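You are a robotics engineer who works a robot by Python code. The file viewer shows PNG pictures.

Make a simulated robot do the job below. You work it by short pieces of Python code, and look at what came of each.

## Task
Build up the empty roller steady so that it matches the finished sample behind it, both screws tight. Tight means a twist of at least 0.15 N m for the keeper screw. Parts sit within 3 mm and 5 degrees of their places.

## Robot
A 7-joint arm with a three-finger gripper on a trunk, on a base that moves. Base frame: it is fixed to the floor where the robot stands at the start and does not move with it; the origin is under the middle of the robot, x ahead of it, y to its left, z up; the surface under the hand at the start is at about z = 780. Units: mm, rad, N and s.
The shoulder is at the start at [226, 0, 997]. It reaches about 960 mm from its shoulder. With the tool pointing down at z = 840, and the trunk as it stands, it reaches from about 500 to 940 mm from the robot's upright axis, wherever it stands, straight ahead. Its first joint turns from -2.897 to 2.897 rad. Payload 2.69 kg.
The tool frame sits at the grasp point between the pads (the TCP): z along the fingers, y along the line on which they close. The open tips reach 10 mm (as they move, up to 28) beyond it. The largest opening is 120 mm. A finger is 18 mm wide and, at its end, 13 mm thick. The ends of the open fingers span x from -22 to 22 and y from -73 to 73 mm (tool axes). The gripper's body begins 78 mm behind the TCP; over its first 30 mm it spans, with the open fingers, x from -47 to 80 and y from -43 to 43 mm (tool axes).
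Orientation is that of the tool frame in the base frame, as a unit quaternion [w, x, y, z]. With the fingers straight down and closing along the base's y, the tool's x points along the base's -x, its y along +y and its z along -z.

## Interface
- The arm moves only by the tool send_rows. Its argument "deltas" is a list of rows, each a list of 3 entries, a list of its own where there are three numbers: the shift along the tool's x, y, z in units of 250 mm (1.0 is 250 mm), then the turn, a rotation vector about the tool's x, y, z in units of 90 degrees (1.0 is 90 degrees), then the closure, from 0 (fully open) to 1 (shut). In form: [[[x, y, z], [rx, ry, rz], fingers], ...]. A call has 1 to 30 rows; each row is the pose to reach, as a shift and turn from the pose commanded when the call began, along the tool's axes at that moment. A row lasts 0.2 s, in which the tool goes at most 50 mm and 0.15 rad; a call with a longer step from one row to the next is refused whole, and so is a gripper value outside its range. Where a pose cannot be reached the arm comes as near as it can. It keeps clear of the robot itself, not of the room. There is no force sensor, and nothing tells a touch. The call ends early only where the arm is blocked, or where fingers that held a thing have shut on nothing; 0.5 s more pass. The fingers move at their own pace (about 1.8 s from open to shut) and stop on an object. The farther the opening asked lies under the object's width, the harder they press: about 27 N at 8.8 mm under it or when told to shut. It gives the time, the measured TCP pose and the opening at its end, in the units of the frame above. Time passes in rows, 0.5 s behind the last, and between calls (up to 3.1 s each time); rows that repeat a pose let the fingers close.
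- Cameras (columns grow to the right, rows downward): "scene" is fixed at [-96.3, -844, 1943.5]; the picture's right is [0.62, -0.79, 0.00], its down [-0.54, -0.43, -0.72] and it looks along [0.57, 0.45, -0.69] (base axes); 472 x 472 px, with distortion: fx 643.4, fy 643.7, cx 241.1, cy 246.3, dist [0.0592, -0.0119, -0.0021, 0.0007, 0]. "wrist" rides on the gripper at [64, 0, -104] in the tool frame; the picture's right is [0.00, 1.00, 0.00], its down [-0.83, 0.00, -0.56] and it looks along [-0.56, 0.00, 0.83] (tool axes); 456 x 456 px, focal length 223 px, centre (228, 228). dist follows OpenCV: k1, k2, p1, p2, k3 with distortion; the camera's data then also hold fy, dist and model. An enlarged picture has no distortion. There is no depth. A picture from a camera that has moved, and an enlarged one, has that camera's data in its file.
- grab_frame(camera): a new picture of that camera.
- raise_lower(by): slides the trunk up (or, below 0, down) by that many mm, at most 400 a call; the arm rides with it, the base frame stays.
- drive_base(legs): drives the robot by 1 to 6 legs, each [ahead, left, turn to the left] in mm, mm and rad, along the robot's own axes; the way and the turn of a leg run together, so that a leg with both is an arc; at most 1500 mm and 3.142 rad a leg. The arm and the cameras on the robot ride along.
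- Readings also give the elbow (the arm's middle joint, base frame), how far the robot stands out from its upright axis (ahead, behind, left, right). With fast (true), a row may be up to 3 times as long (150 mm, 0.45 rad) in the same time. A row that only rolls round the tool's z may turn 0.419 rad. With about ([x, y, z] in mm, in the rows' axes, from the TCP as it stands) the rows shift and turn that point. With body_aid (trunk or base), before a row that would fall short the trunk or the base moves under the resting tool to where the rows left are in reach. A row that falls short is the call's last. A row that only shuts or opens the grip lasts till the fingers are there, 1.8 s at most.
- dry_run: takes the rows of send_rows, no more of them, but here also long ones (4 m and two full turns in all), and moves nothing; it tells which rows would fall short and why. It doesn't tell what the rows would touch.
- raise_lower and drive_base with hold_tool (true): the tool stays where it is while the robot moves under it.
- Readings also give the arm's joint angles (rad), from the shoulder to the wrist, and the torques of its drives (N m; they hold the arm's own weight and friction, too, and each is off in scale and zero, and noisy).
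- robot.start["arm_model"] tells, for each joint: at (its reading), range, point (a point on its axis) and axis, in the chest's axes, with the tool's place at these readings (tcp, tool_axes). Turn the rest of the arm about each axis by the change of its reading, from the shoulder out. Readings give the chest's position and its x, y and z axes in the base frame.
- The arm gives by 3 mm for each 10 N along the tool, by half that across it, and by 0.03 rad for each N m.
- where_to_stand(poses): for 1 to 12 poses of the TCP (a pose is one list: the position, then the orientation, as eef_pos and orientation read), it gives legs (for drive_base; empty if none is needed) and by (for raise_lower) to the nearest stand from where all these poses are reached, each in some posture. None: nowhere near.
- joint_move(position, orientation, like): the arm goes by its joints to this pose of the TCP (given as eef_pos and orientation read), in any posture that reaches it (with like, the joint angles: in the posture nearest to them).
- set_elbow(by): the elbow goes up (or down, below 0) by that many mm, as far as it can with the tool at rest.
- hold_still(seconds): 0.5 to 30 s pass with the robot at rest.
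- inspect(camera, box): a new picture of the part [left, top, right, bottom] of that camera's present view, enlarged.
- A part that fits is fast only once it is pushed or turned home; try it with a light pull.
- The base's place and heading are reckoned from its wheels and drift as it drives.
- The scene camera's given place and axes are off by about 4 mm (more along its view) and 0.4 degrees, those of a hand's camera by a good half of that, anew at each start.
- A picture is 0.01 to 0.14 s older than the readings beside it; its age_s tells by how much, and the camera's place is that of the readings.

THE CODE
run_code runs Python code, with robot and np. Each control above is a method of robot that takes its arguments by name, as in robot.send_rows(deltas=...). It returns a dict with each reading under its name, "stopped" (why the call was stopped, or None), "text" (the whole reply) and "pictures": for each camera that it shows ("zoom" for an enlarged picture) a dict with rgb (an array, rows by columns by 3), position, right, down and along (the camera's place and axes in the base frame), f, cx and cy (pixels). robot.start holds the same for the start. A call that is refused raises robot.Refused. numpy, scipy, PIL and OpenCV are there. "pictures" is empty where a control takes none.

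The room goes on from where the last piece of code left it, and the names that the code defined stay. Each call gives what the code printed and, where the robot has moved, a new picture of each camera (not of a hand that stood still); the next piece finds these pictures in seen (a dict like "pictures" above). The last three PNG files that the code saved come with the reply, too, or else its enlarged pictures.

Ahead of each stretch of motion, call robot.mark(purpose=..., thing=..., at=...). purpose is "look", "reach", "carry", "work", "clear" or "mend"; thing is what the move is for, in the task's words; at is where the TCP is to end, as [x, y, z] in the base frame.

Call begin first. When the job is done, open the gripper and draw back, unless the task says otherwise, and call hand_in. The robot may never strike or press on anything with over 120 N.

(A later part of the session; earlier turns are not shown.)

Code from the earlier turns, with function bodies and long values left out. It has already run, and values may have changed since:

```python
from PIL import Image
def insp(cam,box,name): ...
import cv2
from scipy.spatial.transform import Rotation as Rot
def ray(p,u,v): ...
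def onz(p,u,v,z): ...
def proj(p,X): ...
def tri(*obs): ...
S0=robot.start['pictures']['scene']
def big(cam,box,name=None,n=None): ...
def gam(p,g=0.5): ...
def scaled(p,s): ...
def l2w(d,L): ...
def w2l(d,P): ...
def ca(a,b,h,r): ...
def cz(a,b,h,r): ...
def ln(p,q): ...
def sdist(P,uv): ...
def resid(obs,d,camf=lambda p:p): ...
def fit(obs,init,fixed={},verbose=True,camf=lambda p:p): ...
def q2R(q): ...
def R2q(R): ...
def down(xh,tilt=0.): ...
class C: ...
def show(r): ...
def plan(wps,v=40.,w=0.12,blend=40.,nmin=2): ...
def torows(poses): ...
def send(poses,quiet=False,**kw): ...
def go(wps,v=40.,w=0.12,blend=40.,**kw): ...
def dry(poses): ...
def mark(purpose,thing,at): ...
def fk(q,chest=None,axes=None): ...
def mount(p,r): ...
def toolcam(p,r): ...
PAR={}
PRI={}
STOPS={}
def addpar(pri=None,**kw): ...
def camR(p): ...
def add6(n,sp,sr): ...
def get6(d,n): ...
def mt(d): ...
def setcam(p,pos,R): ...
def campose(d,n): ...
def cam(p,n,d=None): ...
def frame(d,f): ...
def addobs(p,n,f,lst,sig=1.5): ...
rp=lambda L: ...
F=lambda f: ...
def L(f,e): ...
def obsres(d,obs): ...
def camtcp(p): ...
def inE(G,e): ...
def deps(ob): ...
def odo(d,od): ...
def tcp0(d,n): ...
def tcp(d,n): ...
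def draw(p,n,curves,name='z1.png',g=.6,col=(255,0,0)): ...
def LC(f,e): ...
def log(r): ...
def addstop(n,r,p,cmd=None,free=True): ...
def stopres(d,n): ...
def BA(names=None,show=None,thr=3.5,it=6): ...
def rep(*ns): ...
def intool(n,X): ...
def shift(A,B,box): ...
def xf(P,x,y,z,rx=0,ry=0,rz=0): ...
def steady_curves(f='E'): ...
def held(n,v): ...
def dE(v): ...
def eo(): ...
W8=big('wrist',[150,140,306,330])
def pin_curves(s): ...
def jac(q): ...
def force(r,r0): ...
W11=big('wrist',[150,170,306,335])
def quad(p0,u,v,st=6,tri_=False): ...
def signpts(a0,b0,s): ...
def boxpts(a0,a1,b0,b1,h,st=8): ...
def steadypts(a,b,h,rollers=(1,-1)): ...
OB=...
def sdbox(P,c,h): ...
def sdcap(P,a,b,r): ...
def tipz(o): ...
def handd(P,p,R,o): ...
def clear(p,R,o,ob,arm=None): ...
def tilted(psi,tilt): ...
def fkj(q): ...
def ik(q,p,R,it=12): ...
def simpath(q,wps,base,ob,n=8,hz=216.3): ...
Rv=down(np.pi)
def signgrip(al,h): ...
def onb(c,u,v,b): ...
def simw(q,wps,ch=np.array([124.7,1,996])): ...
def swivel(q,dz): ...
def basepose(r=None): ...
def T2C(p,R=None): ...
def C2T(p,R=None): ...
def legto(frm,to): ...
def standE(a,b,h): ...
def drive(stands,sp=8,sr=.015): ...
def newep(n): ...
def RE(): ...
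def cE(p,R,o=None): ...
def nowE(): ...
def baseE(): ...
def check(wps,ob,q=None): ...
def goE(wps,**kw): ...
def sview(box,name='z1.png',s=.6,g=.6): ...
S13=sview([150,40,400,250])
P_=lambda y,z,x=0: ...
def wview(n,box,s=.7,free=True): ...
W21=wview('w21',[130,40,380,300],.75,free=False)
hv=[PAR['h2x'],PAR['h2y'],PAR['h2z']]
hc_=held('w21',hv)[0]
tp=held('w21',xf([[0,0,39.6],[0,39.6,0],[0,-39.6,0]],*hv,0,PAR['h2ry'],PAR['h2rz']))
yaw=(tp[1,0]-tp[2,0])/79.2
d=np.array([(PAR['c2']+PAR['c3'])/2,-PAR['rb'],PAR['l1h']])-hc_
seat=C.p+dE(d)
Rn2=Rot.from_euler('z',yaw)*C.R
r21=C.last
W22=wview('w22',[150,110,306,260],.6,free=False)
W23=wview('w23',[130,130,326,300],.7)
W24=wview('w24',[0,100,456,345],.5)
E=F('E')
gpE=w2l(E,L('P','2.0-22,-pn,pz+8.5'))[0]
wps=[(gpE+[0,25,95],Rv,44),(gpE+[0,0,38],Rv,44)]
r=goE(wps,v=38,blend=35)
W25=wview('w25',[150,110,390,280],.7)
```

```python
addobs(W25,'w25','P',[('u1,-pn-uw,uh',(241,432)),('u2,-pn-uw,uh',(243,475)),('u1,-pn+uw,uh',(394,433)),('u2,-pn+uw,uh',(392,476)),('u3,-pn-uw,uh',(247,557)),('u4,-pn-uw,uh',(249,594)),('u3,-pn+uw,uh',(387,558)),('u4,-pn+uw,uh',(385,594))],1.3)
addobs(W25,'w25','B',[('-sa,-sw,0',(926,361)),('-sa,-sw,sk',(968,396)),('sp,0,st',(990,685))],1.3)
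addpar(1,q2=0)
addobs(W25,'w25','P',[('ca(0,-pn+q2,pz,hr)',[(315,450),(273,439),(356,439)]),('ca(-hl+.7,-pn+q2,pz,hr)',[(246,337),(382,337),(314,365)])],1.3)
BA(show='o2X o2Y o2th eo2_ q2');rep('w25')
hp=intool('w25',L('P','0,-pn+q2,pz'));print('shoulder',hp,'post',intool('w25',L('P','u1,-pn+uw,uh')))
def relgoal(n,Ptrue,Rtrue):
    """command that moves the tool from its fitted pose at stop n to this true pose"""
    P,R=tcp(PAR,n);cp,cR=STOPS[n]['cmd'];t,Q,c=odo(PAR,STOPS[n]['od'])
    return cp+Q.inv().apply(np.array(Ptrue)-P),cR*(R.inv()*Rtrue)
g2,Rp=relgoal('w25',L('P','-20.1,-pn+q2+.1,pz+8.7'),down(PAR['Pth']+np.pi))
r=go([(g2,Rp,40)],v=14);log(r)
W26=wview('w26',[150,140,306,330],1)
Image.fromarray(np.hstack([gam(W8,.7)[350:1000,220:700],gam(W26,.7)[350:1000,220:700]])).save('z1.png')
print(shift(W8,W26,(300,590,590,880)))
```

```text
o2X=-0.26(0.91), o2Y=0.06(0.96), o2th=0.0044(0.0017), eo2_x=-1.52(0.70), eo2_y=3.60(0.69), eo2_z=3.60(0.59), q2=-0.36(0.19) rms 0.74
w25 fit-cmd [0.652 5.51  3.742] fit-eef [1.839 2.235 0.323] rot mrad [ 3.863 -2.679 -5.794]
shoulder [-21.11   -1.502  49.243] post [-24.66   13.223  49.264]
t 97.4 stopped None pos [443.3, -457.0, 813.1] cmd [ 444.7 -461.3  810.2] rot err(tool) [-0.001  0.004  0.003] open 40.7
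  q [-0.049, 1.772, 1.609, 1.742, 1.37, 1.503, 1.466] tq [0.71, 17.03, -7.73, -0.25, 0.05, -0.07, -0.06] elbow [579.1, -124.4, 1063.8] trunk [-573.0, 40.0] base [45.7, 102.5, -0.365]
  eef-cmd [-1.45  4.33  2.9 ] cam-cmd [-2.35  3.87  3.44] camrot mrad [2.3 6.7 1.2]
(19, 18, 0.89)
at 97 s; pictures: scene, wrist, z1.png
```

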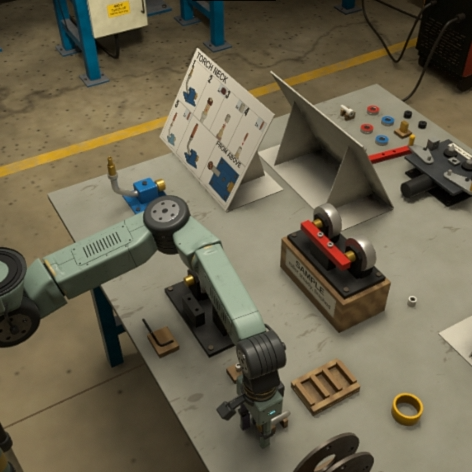

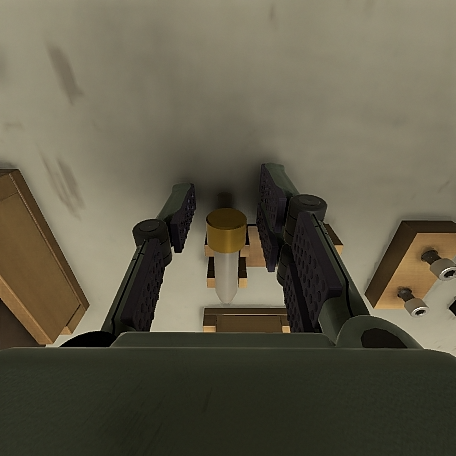

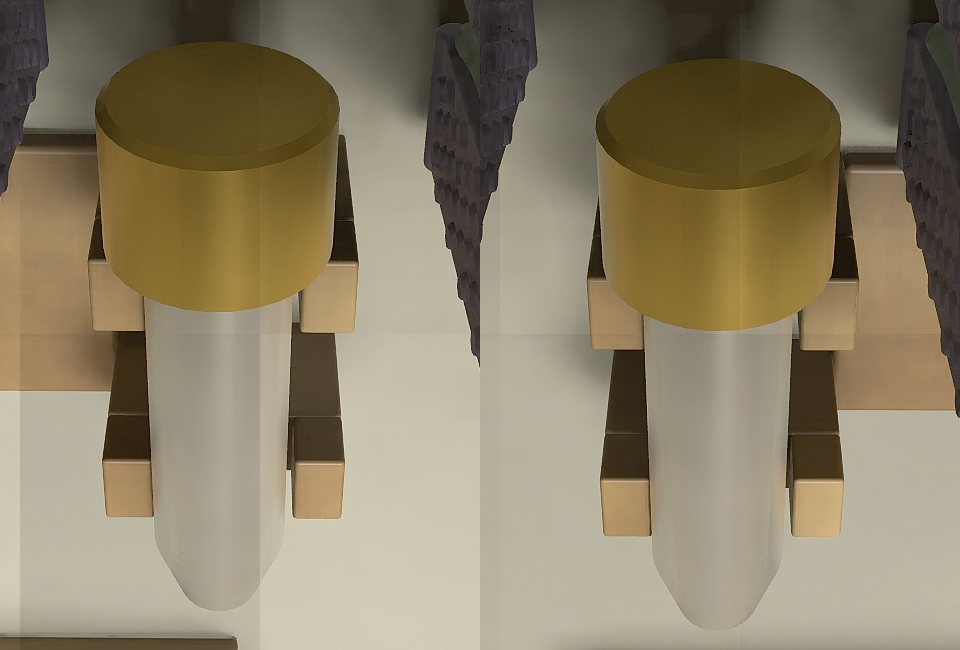

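```python
r=send([(g2,Rp,0)]);assert 22<r['opening']<24.5
Wa=big('wrist',[150,140,306,330])
mark('carry','second pin',cE([-26.5,-61.85,74],Rv)[0])
r=go([(g2+[0,0,9],Rp,0)],v=6)
Wb=big('wrist',[150,140,306,330]);s=shift(Wa,Wb,(345,400,580,690));print(s)
Image.fromarray(np.hstack([gam(Wa,.7)[350:1020,300:620],gam(Wb,.7)[350:1020,300:620]])).save('z1.png')
if max(abs(s[0]),abs(s[1]))<=1:
    wps=[(nowE()[0]+[0,0,28],Rv,0),([-100,-190,100],Rv,0),([-98,-PAR['rb'],85],Rv,0),([-4.75-6-75.5,-PAR['rb'],65.3+9],Rv,0)]
    r=goE(wps,v=26,blend=25);r27=r
    W27=wview('w27',[150,170,380,335],.8);Image.fromarray(gam(W27,.5)).save('z2.png')
    S27=sview([170,275,249,354],'z3.png',s=1.6,g=.5)
```

```text
t 98.4 stopped None pos [443.3, -457.0, 813.3] cmd [ 444.7 -461.3  810.2] rot err(tool) [-0.001  0.004  0.003] open 23.1
  q [-0.049, 1.772, 1.609, 1.742, 1.37, 1.501, 1.466] tq [0.77, 17.26, -7.78, -0.48, 0.0, -0.05, -0.08] elbow [579.1, -124.4, 1063.8] trunk [-573.0, 40.0] base [45.7, 102.5, -0.365]
t 99.5 stopped None pos [441.5, -456.8, 822.3] cmd [ 444.7 -461.3  819.2] rot err(tool) [-0.001  0.004  0.003] open 23.1
  q [-0.047, 1.784, 1.595, 1.737, 1.356, 1.515, 1.468] tq [0.62, 17.78, -8.19, -0.77, 0.01, 0.07, -0.08] elbow [578.5, -124.7, 1068.9] trunk [-573.0, 40.0] base [45.7, 102.5, -0.365]
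(0, 0, 0.82)
t 103.0 stopped None pos [519.0, -199.6, 852.1] cmd [ 521.  -202.9  850.2] rot err(tool) [0.    0.002 0.   ] open 23.1
  q [-0.859, 1.752, 1.365, 2.309, 1.297, 1.597, 1.676] tq [0.32, 12.63, -6.95, -0.89, 0.12, -0.07, -0.14] elbow [581.9, 157.4, 1070.2] trunk [-573.0, 40.0] base [45.7, 102.5, -0.365]
  eef-cmd [-1.97  3.29  1.88] cam-cmd [-1.49  3.54  2.9 ] camrot mrad [ 2.7  1.5 -0.7]
at 103 s; pictures: scene, wrist, z1.png, z2.png, z3.png
```

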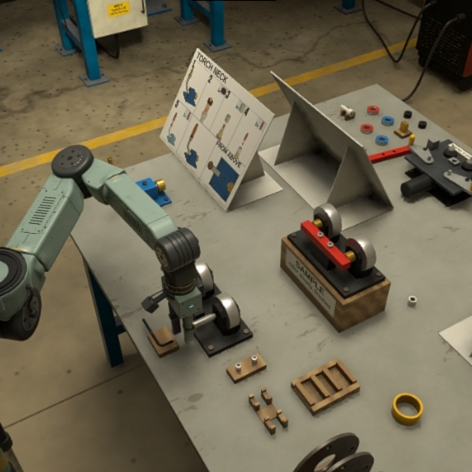

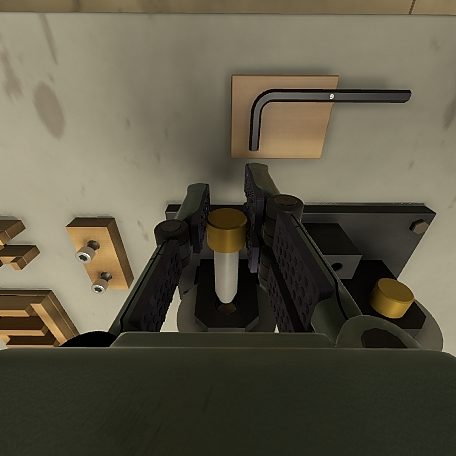

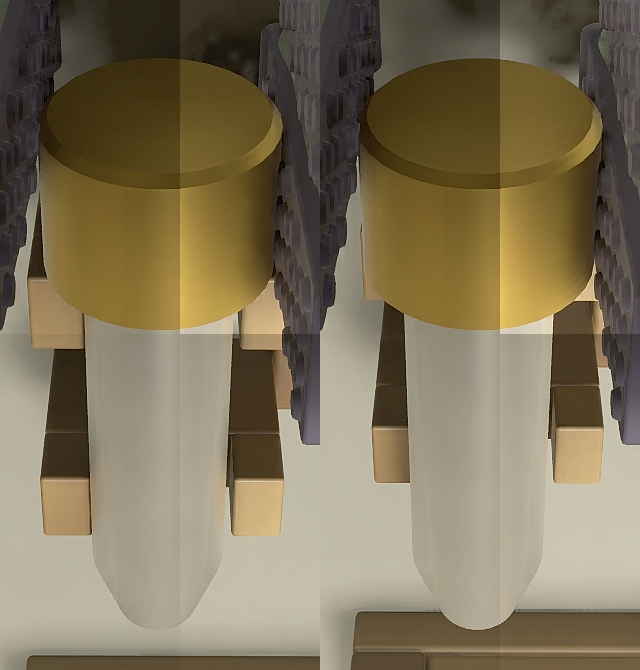

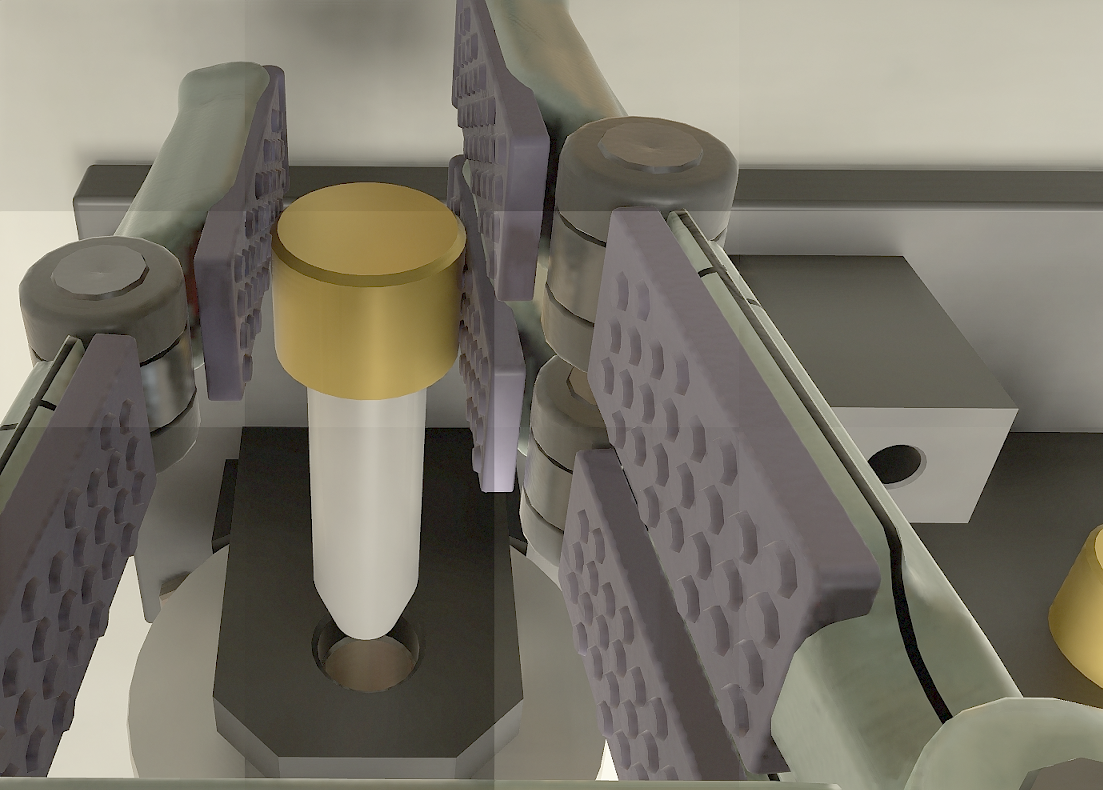

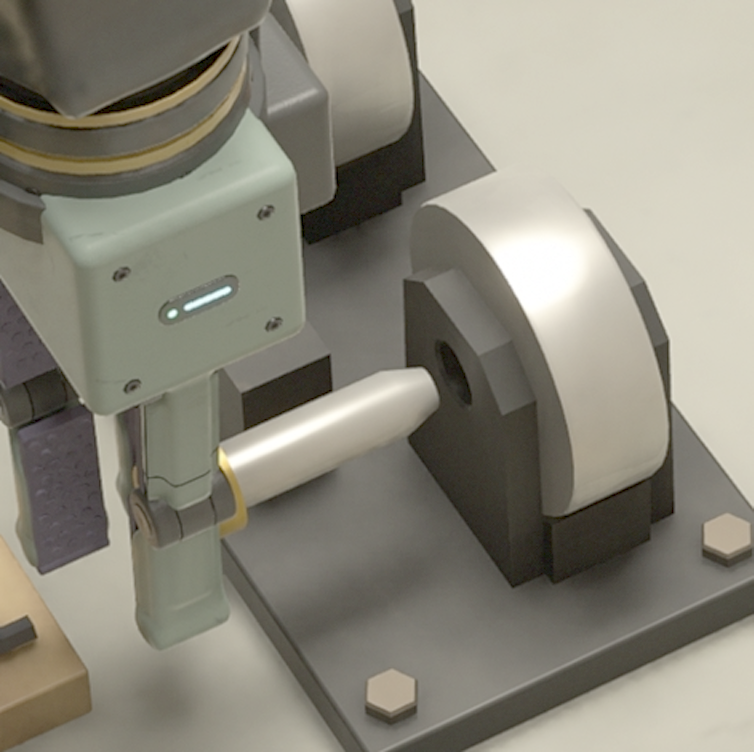

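```python
addobs(W27,'w27','E',[('ka,sb,k1',(896,468)),('ka-qw,qb,k1',(1018,408)),('ka+qw,qb,k1',(969,523)),('ka-qw,qb,ph',(904,257)),('-pa,-pb,0',(90,164)),
('c1,-rb-cb,ph',(243,427)),('c1,-rb-cw,cs',(213,696)),('c1,-rb+cw,cs',(523,698)),('c1,-rb-ct,ch',(279,757)),('c1,-rb+ct,ch',(456,758))],1.3)
addpar(jx=-21.6,jy=0,jz=8.6);addpar(.01,jry=0,jrz=0)
addobs(W27,'tool',None,[('xf(ca(0,0,0,hr),jx,jy,jz,0,jry,jrz)',[(367,400),(308,388),(425,388)]),('xf(ca(hl-.7,0,0,hr),jx,jy,jz,0,jry,jrz)',[(271,238),(466,238),(368,287)]),('xf(ca(-sl,0,0,tr),jx,jy,jz,0,jry,jrz)',[(366,639),(344,631),(389,631)])],1.6)
addobs(S27,'scene','@w27',[('xf(ca(-sl,0,0,tr),jx,jy,jz,0,jry,jrz)',[(423,368),(434,381),(439,398)]),('xf(ca(0,0,0,hr),jx,jy,jz,0,jry,jrz)',[(222,450),(238,480),(247,518)])],1.8)
addobs(S27,'scene','E',[('c1,-rb,ah',(453,373)),('-ba,-bb,bh',(391,691)),('ba,-bb,bh',(728,535))],1.8)
BA(show='jx jy jz jry jrz ah');rep('w27')
hh=[PAR[k] for k in('jx','jy','jz')]
pp=held('w27',xf([[0,0,0],[-PAR['sl'],0,0]],*hh,0,PAR['jry'],PAR['jrz']));print(pp)
db=-PAR['rb']-pp[:,1].mean();dh=65.2-pp[:,2].mean();print(db,dh)
assert abs(db)<2.5 and abs(dh)<3
p0=C.p+dE([0,db,dh]);run=PAR['c1']-pp[0,0];end=p0+dE([run+.7,0,0])
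mark('work','second pin',end)
r=go([(p0+dE([3,0,0]),None,0),(p0+dE([30,0,0]),None,0)],v=7,blend=2);log(r);f=force(r,r27);print(f)
if np.linalg.norm(f)<22:
    r=go([(end,None,0)],v=7);log(r);print(force(r,r27))
W28=wview('w28',[150,170,306,335],1,free=False);Image.fromarray(np.hstack([gam(W11,.5)[150:700,200:720],gam(W28,.5)[150:700,200:720]])).save('z1.png')
```

```text
ah=65.76(0.27), jx=-20.99(0.39), jy=0.10(0.16), jz=7.93(1.39), jry=-0.0031(0.0048), jrz=0.0013(0.0041) rms 0.73
w27 fit-cmd [-0.8    5.428  2.228] fit-eef [1.173 2.137 0.352] rot mrad [ 2.156  2.316 -4.853]
[[-65.492 -62.233  64.931]
 [-11.445 -62.278  64.973]]
0.34152823825927214 0.2478100567278858
t 104.8 stopped None pos [548.2, -210.8, 852.7] cmd [ 549.1 -213.4  850.5] rot err(tool) [0.001 0.004 0.002] open 23.1
  q [-0.836, 1.747, 1.388, 2.217, 1.314, 1.609, 1.745] tq [0.39, 13.71, -7.49, -0.97, 0.47, -0.2, -0.1] elbow [583.9, 150.4, 1064.3] trunk [-573.0, 40.0] base [45.7, 102.5, -0.365]
  eef-cmd [-0.87  2.61  2.23] cam-cmd [-2.37  3.8   2.41] camrot mrad [ 1.   4.4 -2.2]
[-0.4  0.2 -2.4]
t 106.4 stopped None pos [574.3, -219.5, 853.1] cmd [ 578.4 -224.8  850.5] rot err(tool) [0.003 0.004 0.002] open 23.1
  q [-0.808, 1.742, 1.408, 2.126, 1.335, 1.616, 1.81] tq [0.05, 14.21, -7.13, -3.8, 2.14, -0.53, 0.01] elbow [589.2, 138.9, 1063.1] trunk [-573.0, 40.0] base [45.6, 102.6, -0.365]
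  eef-cmd [-4.11  5.27  2.63] cam-cmd [-3.52  3.65  1.91] camrot mrad [ 2.1  2.9 -1.3]
[-8.8 -0.4  0.5]
at 106 s; pictures: scene, wrist, z1.png
```

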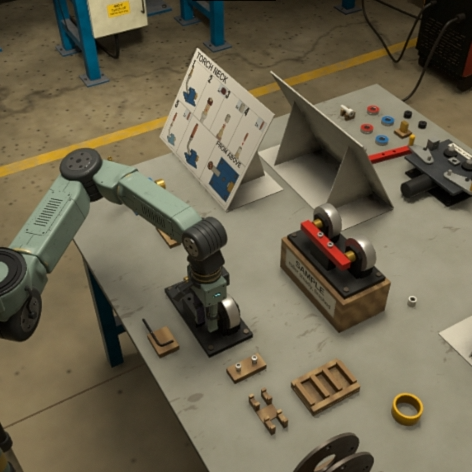

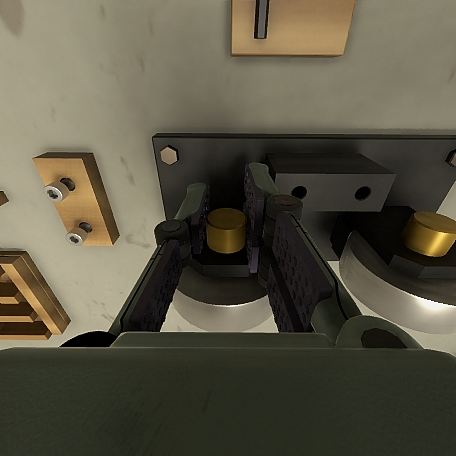

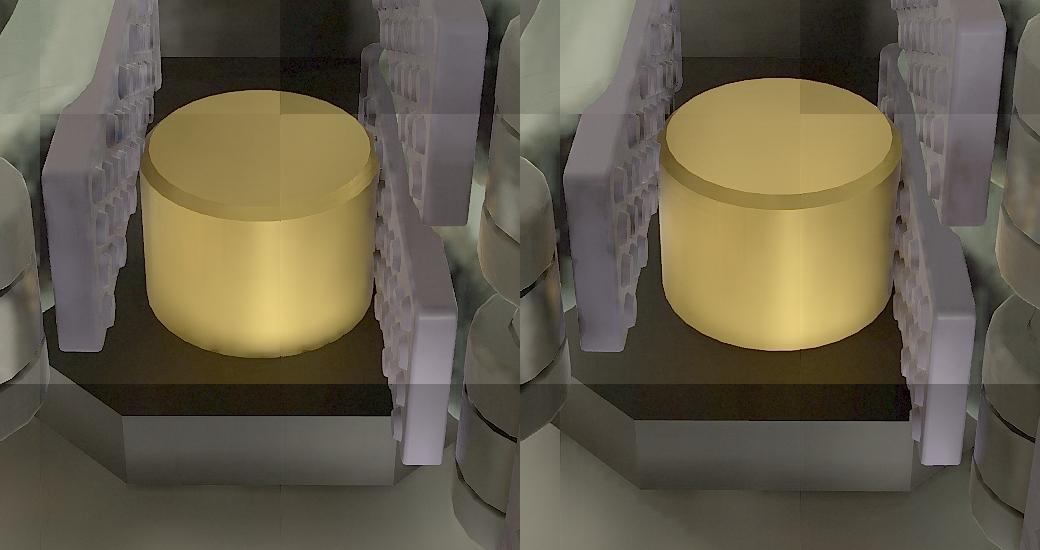

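```python
Ri=C.R;e0=end+dE([-1.5,0,0]);b0=end+dE([-4.3,0,0])
r=send([(e0,Ri,27.5),(e0,Ri,27.5),(e0,Ri,27.5),(b0,Ri,27.5)]);ra_=r
r=send([(b0,Ri,0),(b0+dE([1.4,0,0]),Ri,0),(b0+dE([2.6,0,0]),Ri,0)]);log(r);print(force(r,ra_))
W29=wview('w29',[150,170,306,335],1,free=False);Image.fromarray(np.hstack([gam(W11,.5)[150:700,200:720],gam(W29,.5)[150:700,200:720]])).save('z1.png')
SK=sview([325,85,472,232],'z2.png',s=1.3,g=.7)
```

```text
t 107.5 stopped None pos [573.1, -218.8, 851.1] cmd [ 574.4 -223.2  850.5] rot err(tool) [-0.002  0.002  0.006] open 27.0
  q [-0.812, 1.744, 1.407, 2.135, 1.335, 1.616, 1.813] tq [0.19, 13.2, -7.0, -0.52, -0.06, -0.09, -0.11] elbow [589.3, 143.3, 1061.7] trunk [-573.0, 40.0] base [45.8, 102.6, -0.365]
t 109.0 stopped None pos [573.8, -220.2, 851.0] cmd [ 576.8 -224.2  850.5] rot err(tool) [-0.002  0.002  0.006] open 22.6
  q [-0.808, 1.742, 1.41, 2.129, 1.337, 1.614, 1.815] tq [0.3, 13.37, -6.87, -1.63, 0.66, 0.02, 0.0] elbow [590.3, 140.2, 1063.6] trunk [-573.0, 40.0] base [45.6, 102.6, -0.365]
  eef-cmd [-3.02  3.96  0.53] cam-cmd [-2.21  4.19  0.89] camrot mrad [1.1 3.2 6.5]
[-3.2 -0.4  1.1]
at 109 s; pictures: scene, wrist, z1.png, z2.png
```

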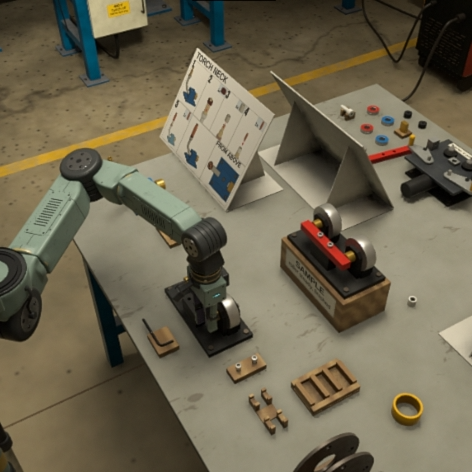

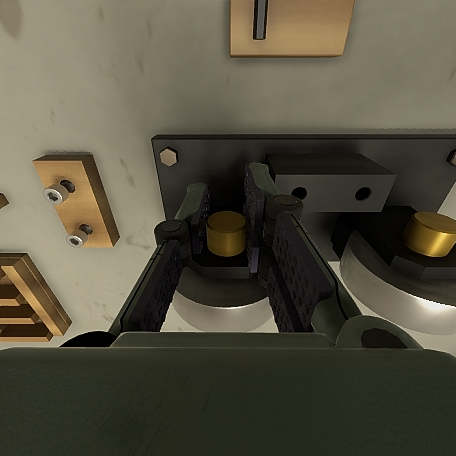

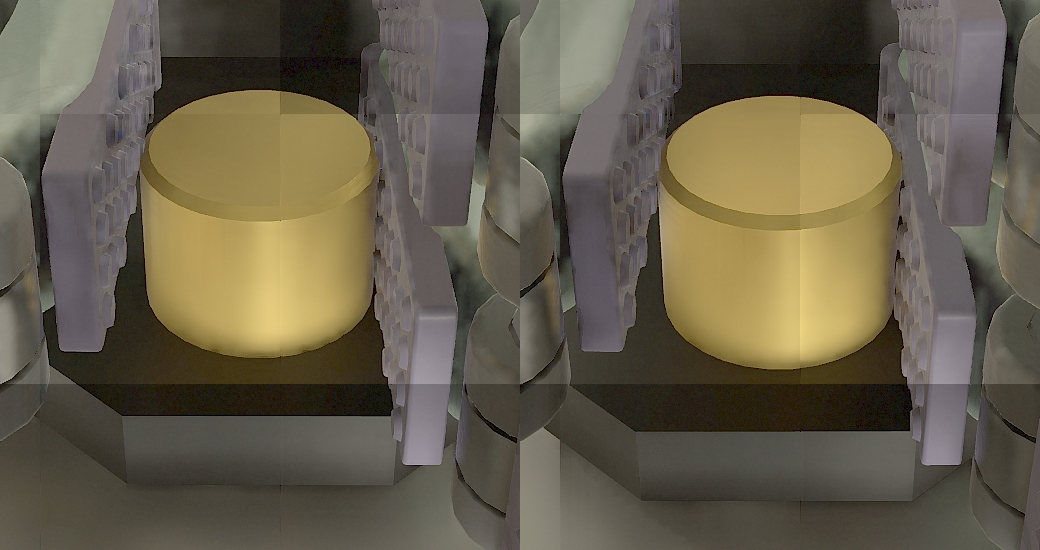

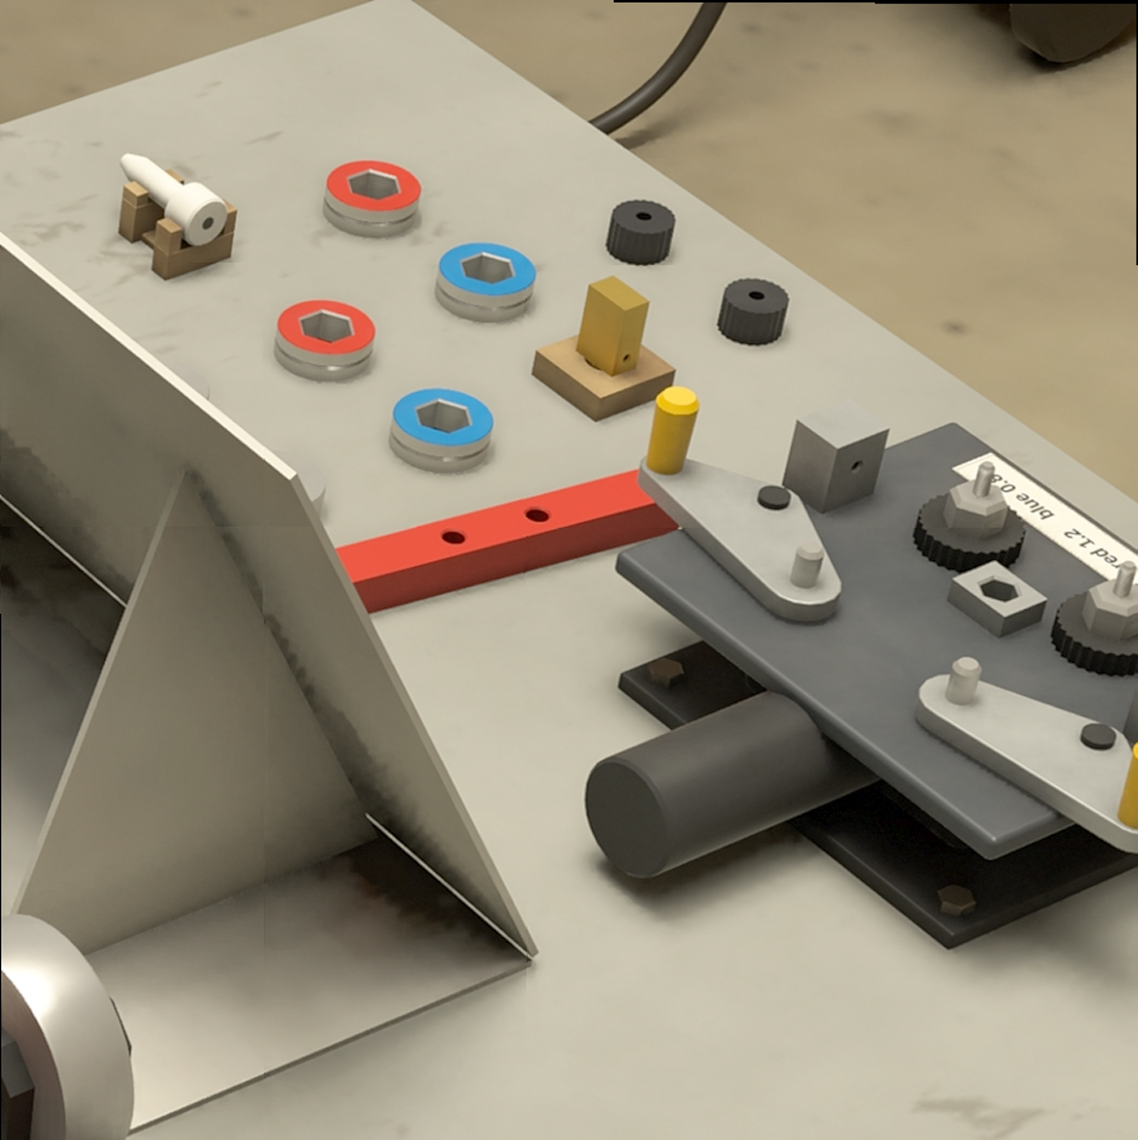

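```python
c=cam(SK,'scene')
GK=fit([(c,'-sb,0,kh',(453,537)),(c,'sb,0,kh',(537,515)),(c,'ln((-80,kw,kh),(80,kw,kh))',[(337,549),(637,470)]),(c,'ln((-80,-kw,kh),(80,-kw,kh))',[(355,584),(648,504)]),(c,'ln((-80,-kw,0),(80,-kw,0))',[(370,614),(675,528)])],dict(X=1440,Y=-190,th=-.5,sb=19,kw=11,kh=17),dict(Z=PAR['Z']))
E=F('E');print(inE(GK,'0,0,0'),np.degrees(GK['th']-E['th']))
for n,(u,v,z) in dict(blue=(442,415,12),plate1=(617,555,70),plate2=(955,423,70),base=(620,690,0)).items(): print(n,w2l(E,onz(c,u,v,PAR['Z']+z)))
def inbase(p,R):
    b=basepose();B=Rot.from_euler('z',b[2]);return B.apply(p)+[b[0],b[1],0],B*R
tk,Rtk=inbase([262,-400,985],Rot.from_euler('y',-np.radians(25))*down(-np.pi/2))
mark('clear','second pin',tk)
pc=C.p+dE([-.6,0,0])
send([(pc,C.R,27.5),(pc,C.R,27.5),(pc,C.R,27.5)],quiet=True);print(C.last['opening'])
assert C.last['opening']>26
m_,Rm=inbase([440,-300,1000],Rot.from_euler('y',-np.radians(12))*down(-np.pi*.72))
ps=plan([(pc+dE([-3,0,30]),None,27.5),(pc+dE([-10,0,110]),None,27.5),(m_,Rm,10),(tk,Rtk,0)],v=34,w=.14,blend=40)
dry(ps);r=send(ps);log(r)
S30=sview([160,250,260,360],'z1.png',s=1.1)
Image.fromarray(gam(scaled(r['pictures']['wrist'] if 'wrist' in r['pictures'] else robot.grab_frame(camera='wrist')['pictures']['wrist'],1.6),.6)).save('z2.png')
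```

```text
{'X': 1435.17, 'Y': -199.1, 'th': -0.5002, 'sb': 19.05, 'kw': 10.87, 'kh': 16.59} rms 0.69 max 1.17
[767.355 266.641   0.   ] -7.48406610513829
blue [[802.883 341.203  12.   ]]
plate1 [[739.059 176.088  70.   ]]
plate2 [[905.751 175.544  70.   ]]
base [[756.855 176.934   0.   ]]
27.2
every row is in reach
t 114.2 stopped None pos [146.1, -358.6, 988.3] cmd [ 147.6 -364.6  985. ] rot err(tool) [ 0.003 -0.001  0.004] open 0.2
  q [0.574, 2.115, 1.318, 2.0, 1.194, 1.93, -1.03] tq [0.39, 11.86, -5.66, -3.68, 0.45, 0.67, -0.06] elbow [407.4, -246.9, 1189.4] trunk [-573.0, 40.0] base [45.7, 102.5, -0.365]
  eef-cmd [-1.46  5.97  3.3 ] cam-cmd [-0.64  5.52  4.68] camrot mrad [2.  0.9 3.6]
at 114 s; pictures: scene, wrist, z1.png, z2.png
```

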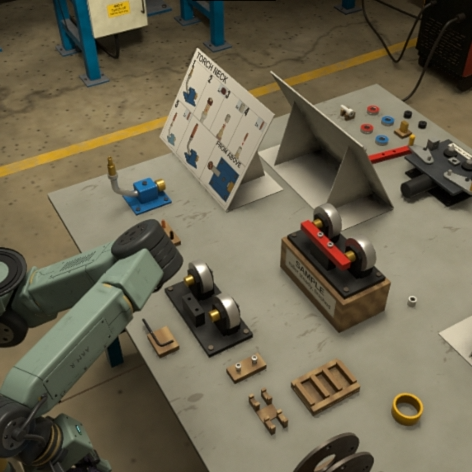

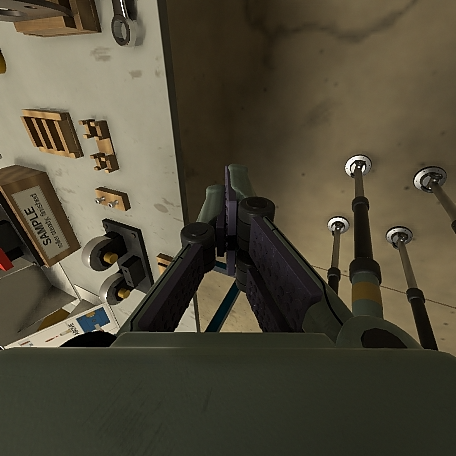

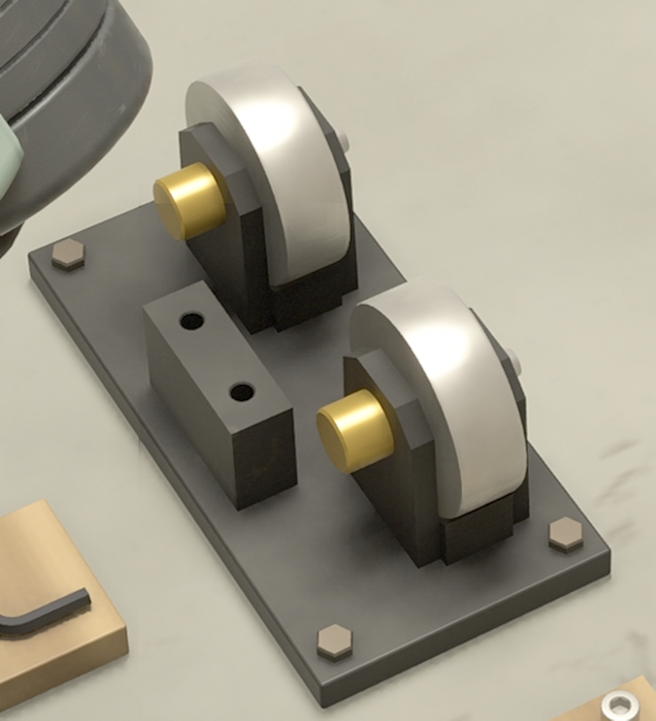

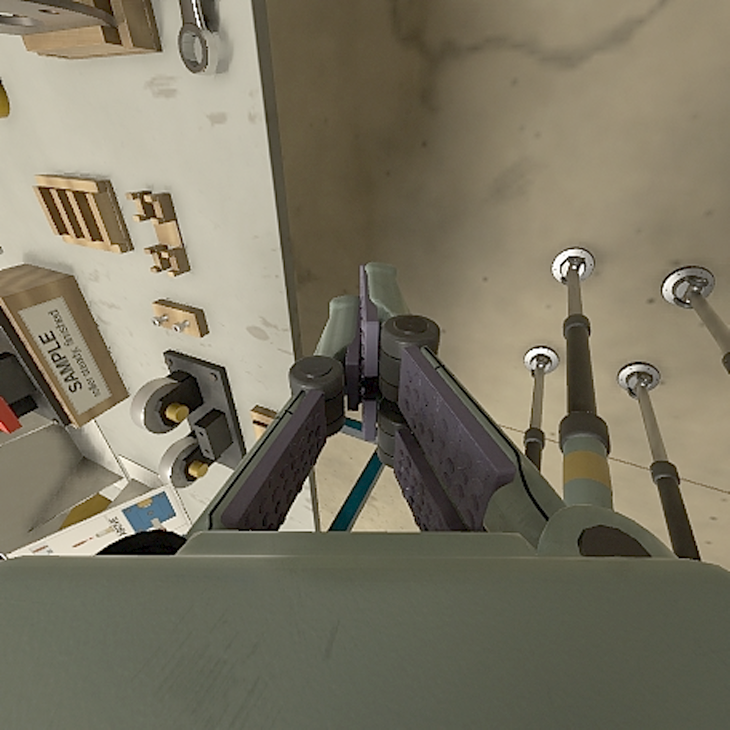

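```python
mark('reach','keeper',cE([300,838,205],Rv)[0])
r=drive([(-620,720,0),(-240,1100,-np.pi/2),(700,1100,-np.pi/2)],sp=30,sr=.04);log(r)
W31=wview('w31',[0,0,456,345],.4,free=False)
def Ec(P): return l2w(F('E'),np.array(P,float))
tablec=Ec([(-181,0,0),(-180,627,0),(1015,621,0)])
def signc(a0,b0,s): return [Ec([(a0,b0,0),(a0,b0+420,0),(a0+s*150.3,b0+420,263),(a0+s*150.3,b0,263)]),Ec([(a0,b0+420,0),(a0+s*190,b0+420,0),(a0+s*190,b0,0)])]
def dense(cs,n,p,k=30):
    c=cam(p,n);out=[]
    for X in cs:
        Y=np.vstack([np.linspace(X[i],X[i+1],k) for i in range(len(X)-1)]);out.append(Y[(Y-c['position'])@c['along']>40])
    return [y for y in out if len(y)>1]
draw(W31,'w31',dense([tablec]+signc(217,298,1)+signc(625,70,-1),'w31',W31),g=.7)
```

```text
[[ 20.653 674.336  -0.009]
 [  0.    596.903  -1.571]
 [  0.    940.      0.   ]]
time: 131.5
eef_pos: [1221.5, 496.0, 989.2]
orientation: [-0.042, 0.188, 0.958, -0.211]
opening: 0.2
joint angles: [0.571, 2.115, 1.316, 2.004, 1.196, 1.929, -1.028]
joint torques: [0.61, 12.0, -5.74, -3.33, 0.42, 0.62, -0.09]
elbow: [1326.8, 235.9, 1190.7]
trunk travel left (down, up): [-573.0, 41.0]
robot x, y, heading: [1684.6, 589.7, -1.956]
stands out: [535.0, 306.0, 306.0, 479.0]
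chest position: [1635.2, 474.0, 995.2]
chest axes: [[-0.3731, -0.9278, 0.0], [0.9278, -0.3731, -0.0002], [0.0002, -0.0001, 1.0]]
cut short: leg 2
t 131.5 stopped None pos [1221.5, 496.0, 989.2] cmd [1215.6  497.3  985. ] rot err(tool) [-0.003  0.002  0.002] open 0.2
  q [0.571, 2.115, 1.316, 2.004, 1.196, 1.929, -1.028] tq [0.61, 12.0, -5.74, -3.33, 0.42, 0.62, -0.09] elbow [1326.8, 235.9, 1190.7] trunk [-573.0, 41.0] base [1684.6, 589.7, -1.956]
aimed [1676.134  594.874   -1.945]
  eef-cmd [ 5.93 -1.3   4.2 ] cam-cmd [ 4.35 -1.33  4.3 ] camrot mrad [-0.6  0.1 -0.4]
at 132 s; pictures: scene, wrist, z1.png
```

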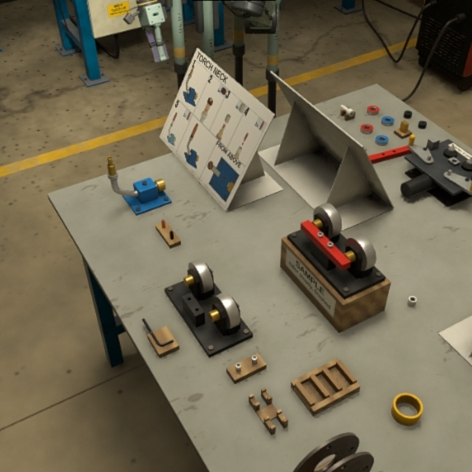

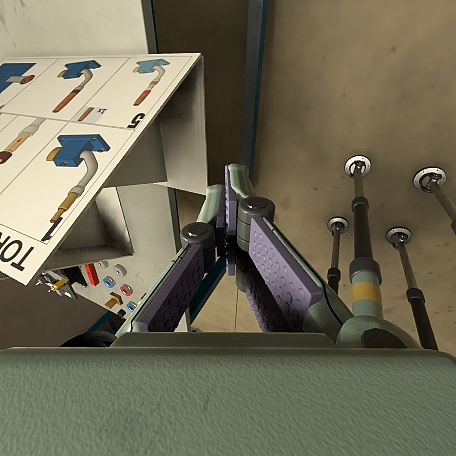

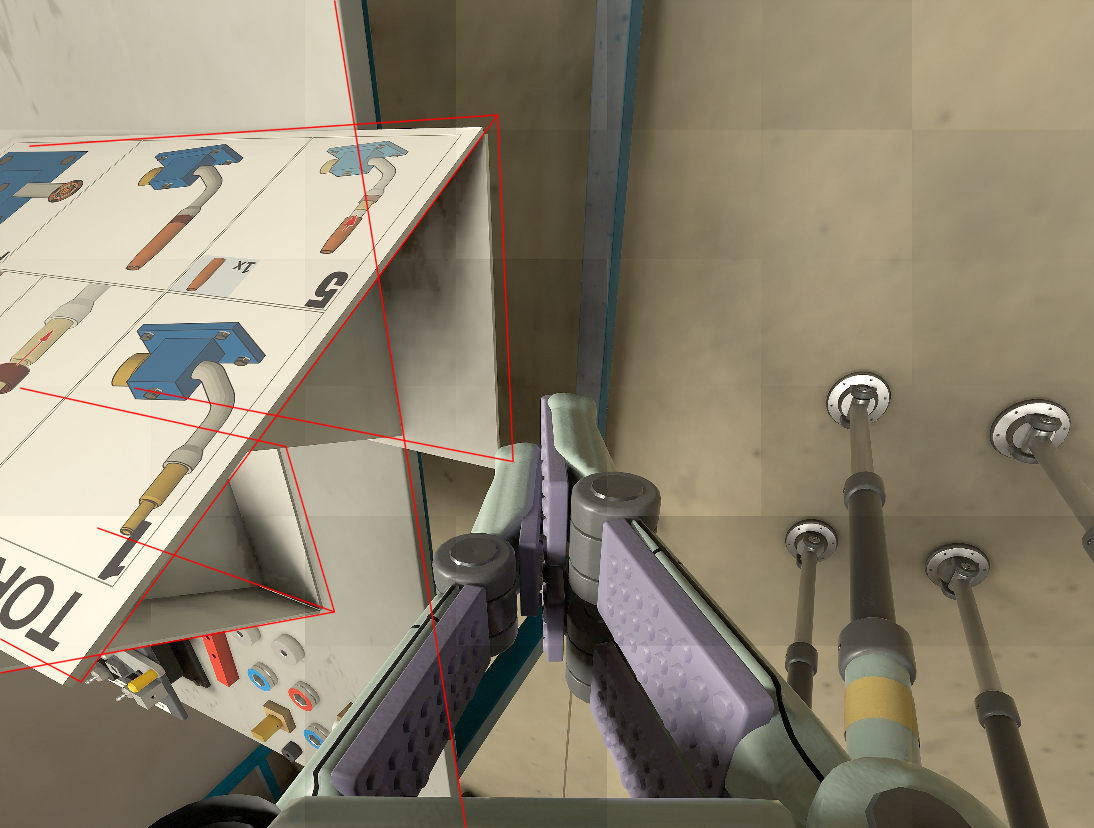

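```python
addpar(3,s2a=625,s2b=490,tb=627);addpar(20,s1a=217,s1b=718,s1t=0)
addobs(W31,'w31','E',[('s2a,s2b,0',(328,613)),('s2a-190,s2b,0',(278,449)),('ln((-180,tb,0),(1015,tb,0))',[(348,1),(365,127),(404,452),(431,606)]),
 ('s1a,s1b,0',(487,132)),('s1a+190,s1b+s1t,0',(500,468)),('s1a+149,s1b+s1t*.79,263',(65,684))],1.5)
addobs(S13,'scene','E',[('s1a+149,s1b+s1t*.79,263',(170,30)),('s1a+s1t*2.21,s1b-420,0',(273,613)),('s1a+190+s1t*2.21,s1b-420+s1t,0',(479,535))],1.5)
STOPS['w31']['cs']=.5
for c_ in 'xyz': PRI['eo3_'+c_]=(0,8)
BA(show='o3X o3Y o3th eo3_ s1a s1b s1t s2a s2b tb');rep('w31');E=F('E');print(nowE()[0],baseE())
Rb=Rot.from_euler('x',-np.radians(25))*down(np.pi)
print(Rb.as_matrix())
def pushpose(b): return np.array([PAR['s1a']+1.7+83,b,145])-Rb.apply([0,-12,24])
obs_=dict(OB,sign1=signpts(PAR['s1a'],PAR['s1b']-420,1))
wps=[(pushpose(PAR['s1b']+15),Rb,0),(pushpose(PAR['s1b']),Rb,0)]
q=check(wps,obs_);simpath(q,[wps[-1],(pushpose(610),Rb,0)],baseE(),OB);
```

```text
o3X=-13.17(2.15), o3Y=28.69(2.75), o3th=0.0302(0.0043), eo3_x=5.03(0.83), eo3_y=-1.23(0.82), eo3_z=3.51(0.65), s2a=627.11(1.75), s2b=491.49(1.87), tb=635.37(1.37), s1a=215.36(1.29), s1b=714.90(1.19), s1t=1.32(0.62) rms 0.73
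w31 fit-cmd [-5.082 13.5    3.528] fit-eef [-11.015  14.796  -0.672] rot mrad [ -1.408 -10.495 -27.19 ]
[301.482 847.466 208.673] (np.float64(692.4970927964632), np.float64(1114.2508080804678), np.float64(-1.556384429583154))
[[-1.     0.     0.   ]
 [ 0.     0.906 -0.423]
 [-0.    -0.423 -0.906]]
[300. 751. 162.] q [ 0.35  2.    1.37  2.07  1.39  1.86 -0.83] err 0.0 elb [557. 595. 373.] [(13, 'single/sign1'), (25, 'pair/sign1'), (38, 'body/sign1'), (75, 'fore/sign1'), (90, 'wrist/sign1')]
[300. 736. 162.] q [ 0.32  2.    1.36  2.06  1.4   1.86 -0.79] err 0.0 elb [566. 590. 370.] [(-1, 'single/sign1'), (10, 'pair/sign1'), (28, 'body/sign1'), (73, 'fore/sign1'), (78, 'wrist/sign1')]
[300. 631. 162.] q [ 0.14  1.95  1.38  1.98  1.53  1.82 -0.52] err 0.0 elb [621. 564. 354.] [(98, 'elbow/sign2'), (100, 'fore/sign2'), (111, 'upper/sign2'), (133, 'pair/table'), (138, 'single/table')]
at 132 s; pictures: none, as the robot has not moved
```

```python
mark('mend','sign, back to its place',cE(pushpose(611),Rb)[0])
ps=plan([cE(pushpose(PAR['s1b']+10),Rb,0)],v=30)
p_,R_=C.p,C.R;C.p,C.R=ps[-1][0],ps[-1][1]
ps+=plan([cE(pushpose(612),Rb,0)],v=10);C.p,C.R=p_,R_
r=send(ps);log(r)
def cmp0(name='z1.png',box=(150,40,472,260)):
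    l,t,rr,b=box;A=np.array(S0['rgb'],np.uint8)[t:b,l:rr];B=np.array(robot.grab_frame(camera='scene')['pictures']['scene']['rgb'],np.uint8)[t:b,l:rr]
    A=cv2.cvtColor(A,cv2.COLOR_RGB2GRAY);B=cv2.cvtColor(B,cv2.COLOR_RGB2GRAY);s=900/(rr-l)
    Image.fromarray(cv2.resize(np.dstack([A,B,B]),None,fx=s,fy=s,interpolation=cv2.INTER_CUBIC)).save(name)
cmp0()
KC=inE(GK,'0,0,0');kth=GK['th']-E['th'];Rk=down(np.pi+kth)
OB['feeder']=np.vstack([boxpts(735,910,-70,180,85),boxpts(735,765,150,190,130)])
ob0=dict(OB,sign1=signpts(215.5,190,1))
wps=[(pushpose(650)+[15,0,15],Rb,0),([600,640,180],Rot.from_euler('x',-.2)*down(np.pi),30),(KC+[0,110,150],Rk,44),(KC+[0,0,80],Rk,44)]
check(wps+[(KC+[0,0,29],Rk,44)],ob0);dry([cE(*w) for w in wps]+[cE(KC+[0,0,29],Rk,44)]);
```

```text
t 136.4 stopped None pos [1135.3, 300.1, 940.2] cmd [1130.8  300.3  938. ] rot err(tool) [-0.002  0.001  0.002] open 0.2
  q [0.136, 1.953, 1.381, 1.99, 1.517, 1.81, -0.527] tq [0.54, 13.76, -6.07, -2.07, 0.75, 0.37, -0.18] elbow [1403.4, 111.2, 1134.2] trunk [-573.0, 41.0] base [1684.4, 589.7, -1.956]
  eef-cmd [ 4.48 -0.2   2.19] cam-cmd [ 3.79 -0.58  3.46] camrot mrad [-4.1  0.6  1.8]
[315. 671. 177.] q [ 0.15  1.99  1.32  2.05  1.44  1.85 -0.62] err 0.0 elb [617. 572. 369.] [(5, 'single/sign1'), (17, 'pair/sign1'), (31, 'body/sign1'), (83, 'wrist/sign1'), (85, 'fore/sign1')]
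[600 640 180] q [-0.73  1.62  0.83  2.49  1.12  2.01 -0.25] err 0.0 elb [918. 608. 257.] [(35, 'single/sign1'), (42, 'body/sign1'), (52, 'pair/sign1'), (61, 'camera/sign1'), (91, 'wrist/sign1')]
[767. 377. 150.] q [-0.89  1.58  1.13  1.63  1.54  2.01  0.97] err 0.0 elb [959. 643. 232.] [(94, 'single/sign2'), (101, 'camera/sign2'), (105, 'pair/sign2'), (125, 'pair/table'), (126, 'body/sign2')]
[767. 267.  80.] q [-0.67  1.55  1.26  1.19  1.7   1.85  1.22] err 0.0 elb [898. 590. 220.] [(31, 'single/feeder'), (43, 'body/feeder'), (60, 'pair/table'), (62, 'single/table'), (83, 'camera/feeder')]
[767. 267.  29.] q [-0.69  1.48  1.31  1.23  1.75  1.79  1.21] err 0.0 elb [903. 594. 193.] [(29, 'pair/table'), (31, 'single/feeder'), (33, 'body/feeder'), (34, 'single/table'), (57, 'wrist/feeder')]
every row is in reach
at 136 s; pictures: scene, wrist, z1.png
```

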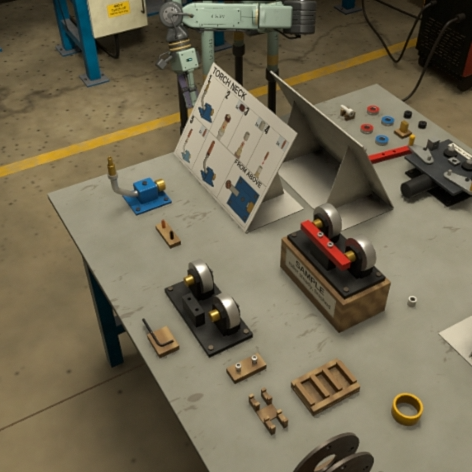

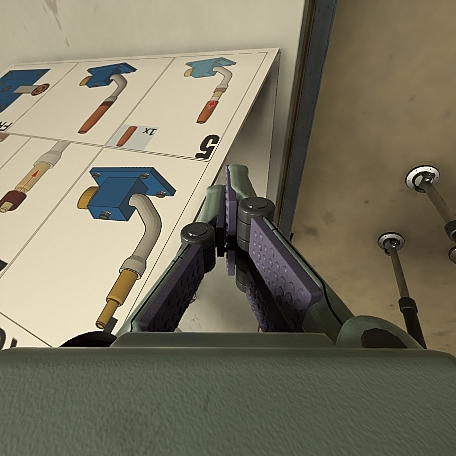

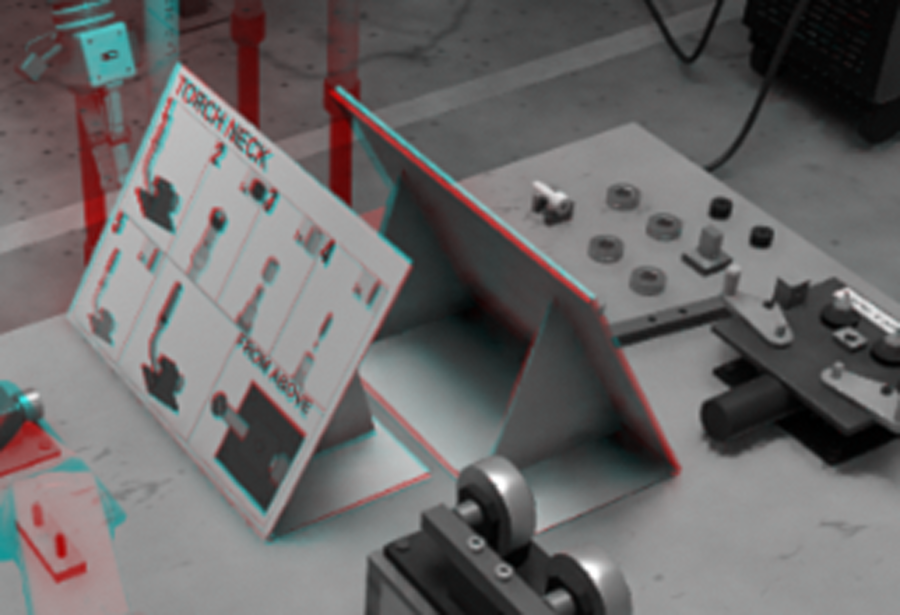

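```python
wps=[(pushpose(655)+[15,0,0],Rb,0),([450,660,140],Rb,10),([640,575,120],Rot.from_euler('x',-.22)*down(np.pi),30),(KC+[0,110,115],Rk,44),(KC+[0,0,85],Rk,44)]
check(wps,ob0)
mark('reach','keeper',cE(KC+[0,0,29],Rk)[0])
r=goE(wps,v=36,blend=45)
W32=wview('w32',[130,70,330,310],.75)
def keepc(G): return [l2w(G,np.array([(-79.8,-10.85,16.9),(79.8,-10.85,16.9),(79.8,10.85,16.9),(-79.8,10.85,16.9),(-79.8,-10.85,16.9)]))]+[l2w(G,cz(s*19,0,16.9,4.7)) for s in(1,-1)]
draw(W32,'w32',keepc(GK),g=.7,col=(0,255,255))
```

```text
[315. 676. 162.] q [ 0.16  1.97  1.35  2.07  1.46  1.83 -0.65] err 0.1 elb [613. 570. 364.] [(6, 'single/sign1'), (17, 'pair/sign1'), (31, 'body/sign1'), (83, 'wrist/sign1'), (84, 'fore/sign1')]
[450 660 140] q [-0.24  1.89  1.18  2.45  1.42  1.83 -0.64] err 0.0 elb [748. 554. 340.] [(42, 'single/sign1'), (51, 'body/sign1'), (55, 'pair/sign1'), (76, 'camera/sign1'), (91, 'wrist/sign1')]
[640 575 120] q [-0.95  1.51  1.06  2.48  1.42  1.92  0.08] err 0.0 elb [973. 658. 212.] [(68, 'camera/sign1'), (72, 'single/sign2'), (85, 'body/sign1'), (87, 'pair/table'), (96, 'single/table')]
[767. 377. 115.] q [-0.91  1.52  1.17  1.67  1.58  1.97  0.97] err 0.0 elb [963. 647. 211.] [(71, 'single/sign2'), (80, 'camera/sign2'), (81, 'pair/sign2'), (86, 'pair/table'), (90, 'single/table')]
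[767. 267.  85.] q [-0.67  1.56  1.25  1.19  1.7   1.86  1.22] err 0.0 elb [897. 590. 222.] [(31, 'single/feeder'), (46, 'body/feeder'), (64, 'pair/table'), (67, 'single/table'), (86, 'camera/feeder')]
t 141.5 stopped None pos [1424.7, -217.5, 864.7] cmd [1418.8 -219.1  861. ] rot err(tool) [ 0.    -0.    -0.004] open 41.9
  q [-0.716, 1.703, 1.473, 1.213, 1.478, 1.709, 1.206] tq [0.21, 21.99, -7.09, 0.83, 0.12, -0.11, -0.12] elbow [1682.5, 31.5, 1046.3] trunk [-573.0, 41.0] base [1684.4, 589.7, -1.956]
  eef-cmd [5.95 1.56 3.67] cam-cmd [5.88 1.98 3.3 ] camrot mrad [-1.3  0.7 -4.7]
at 141 s; pictures: scene, wrist, z1.png
```

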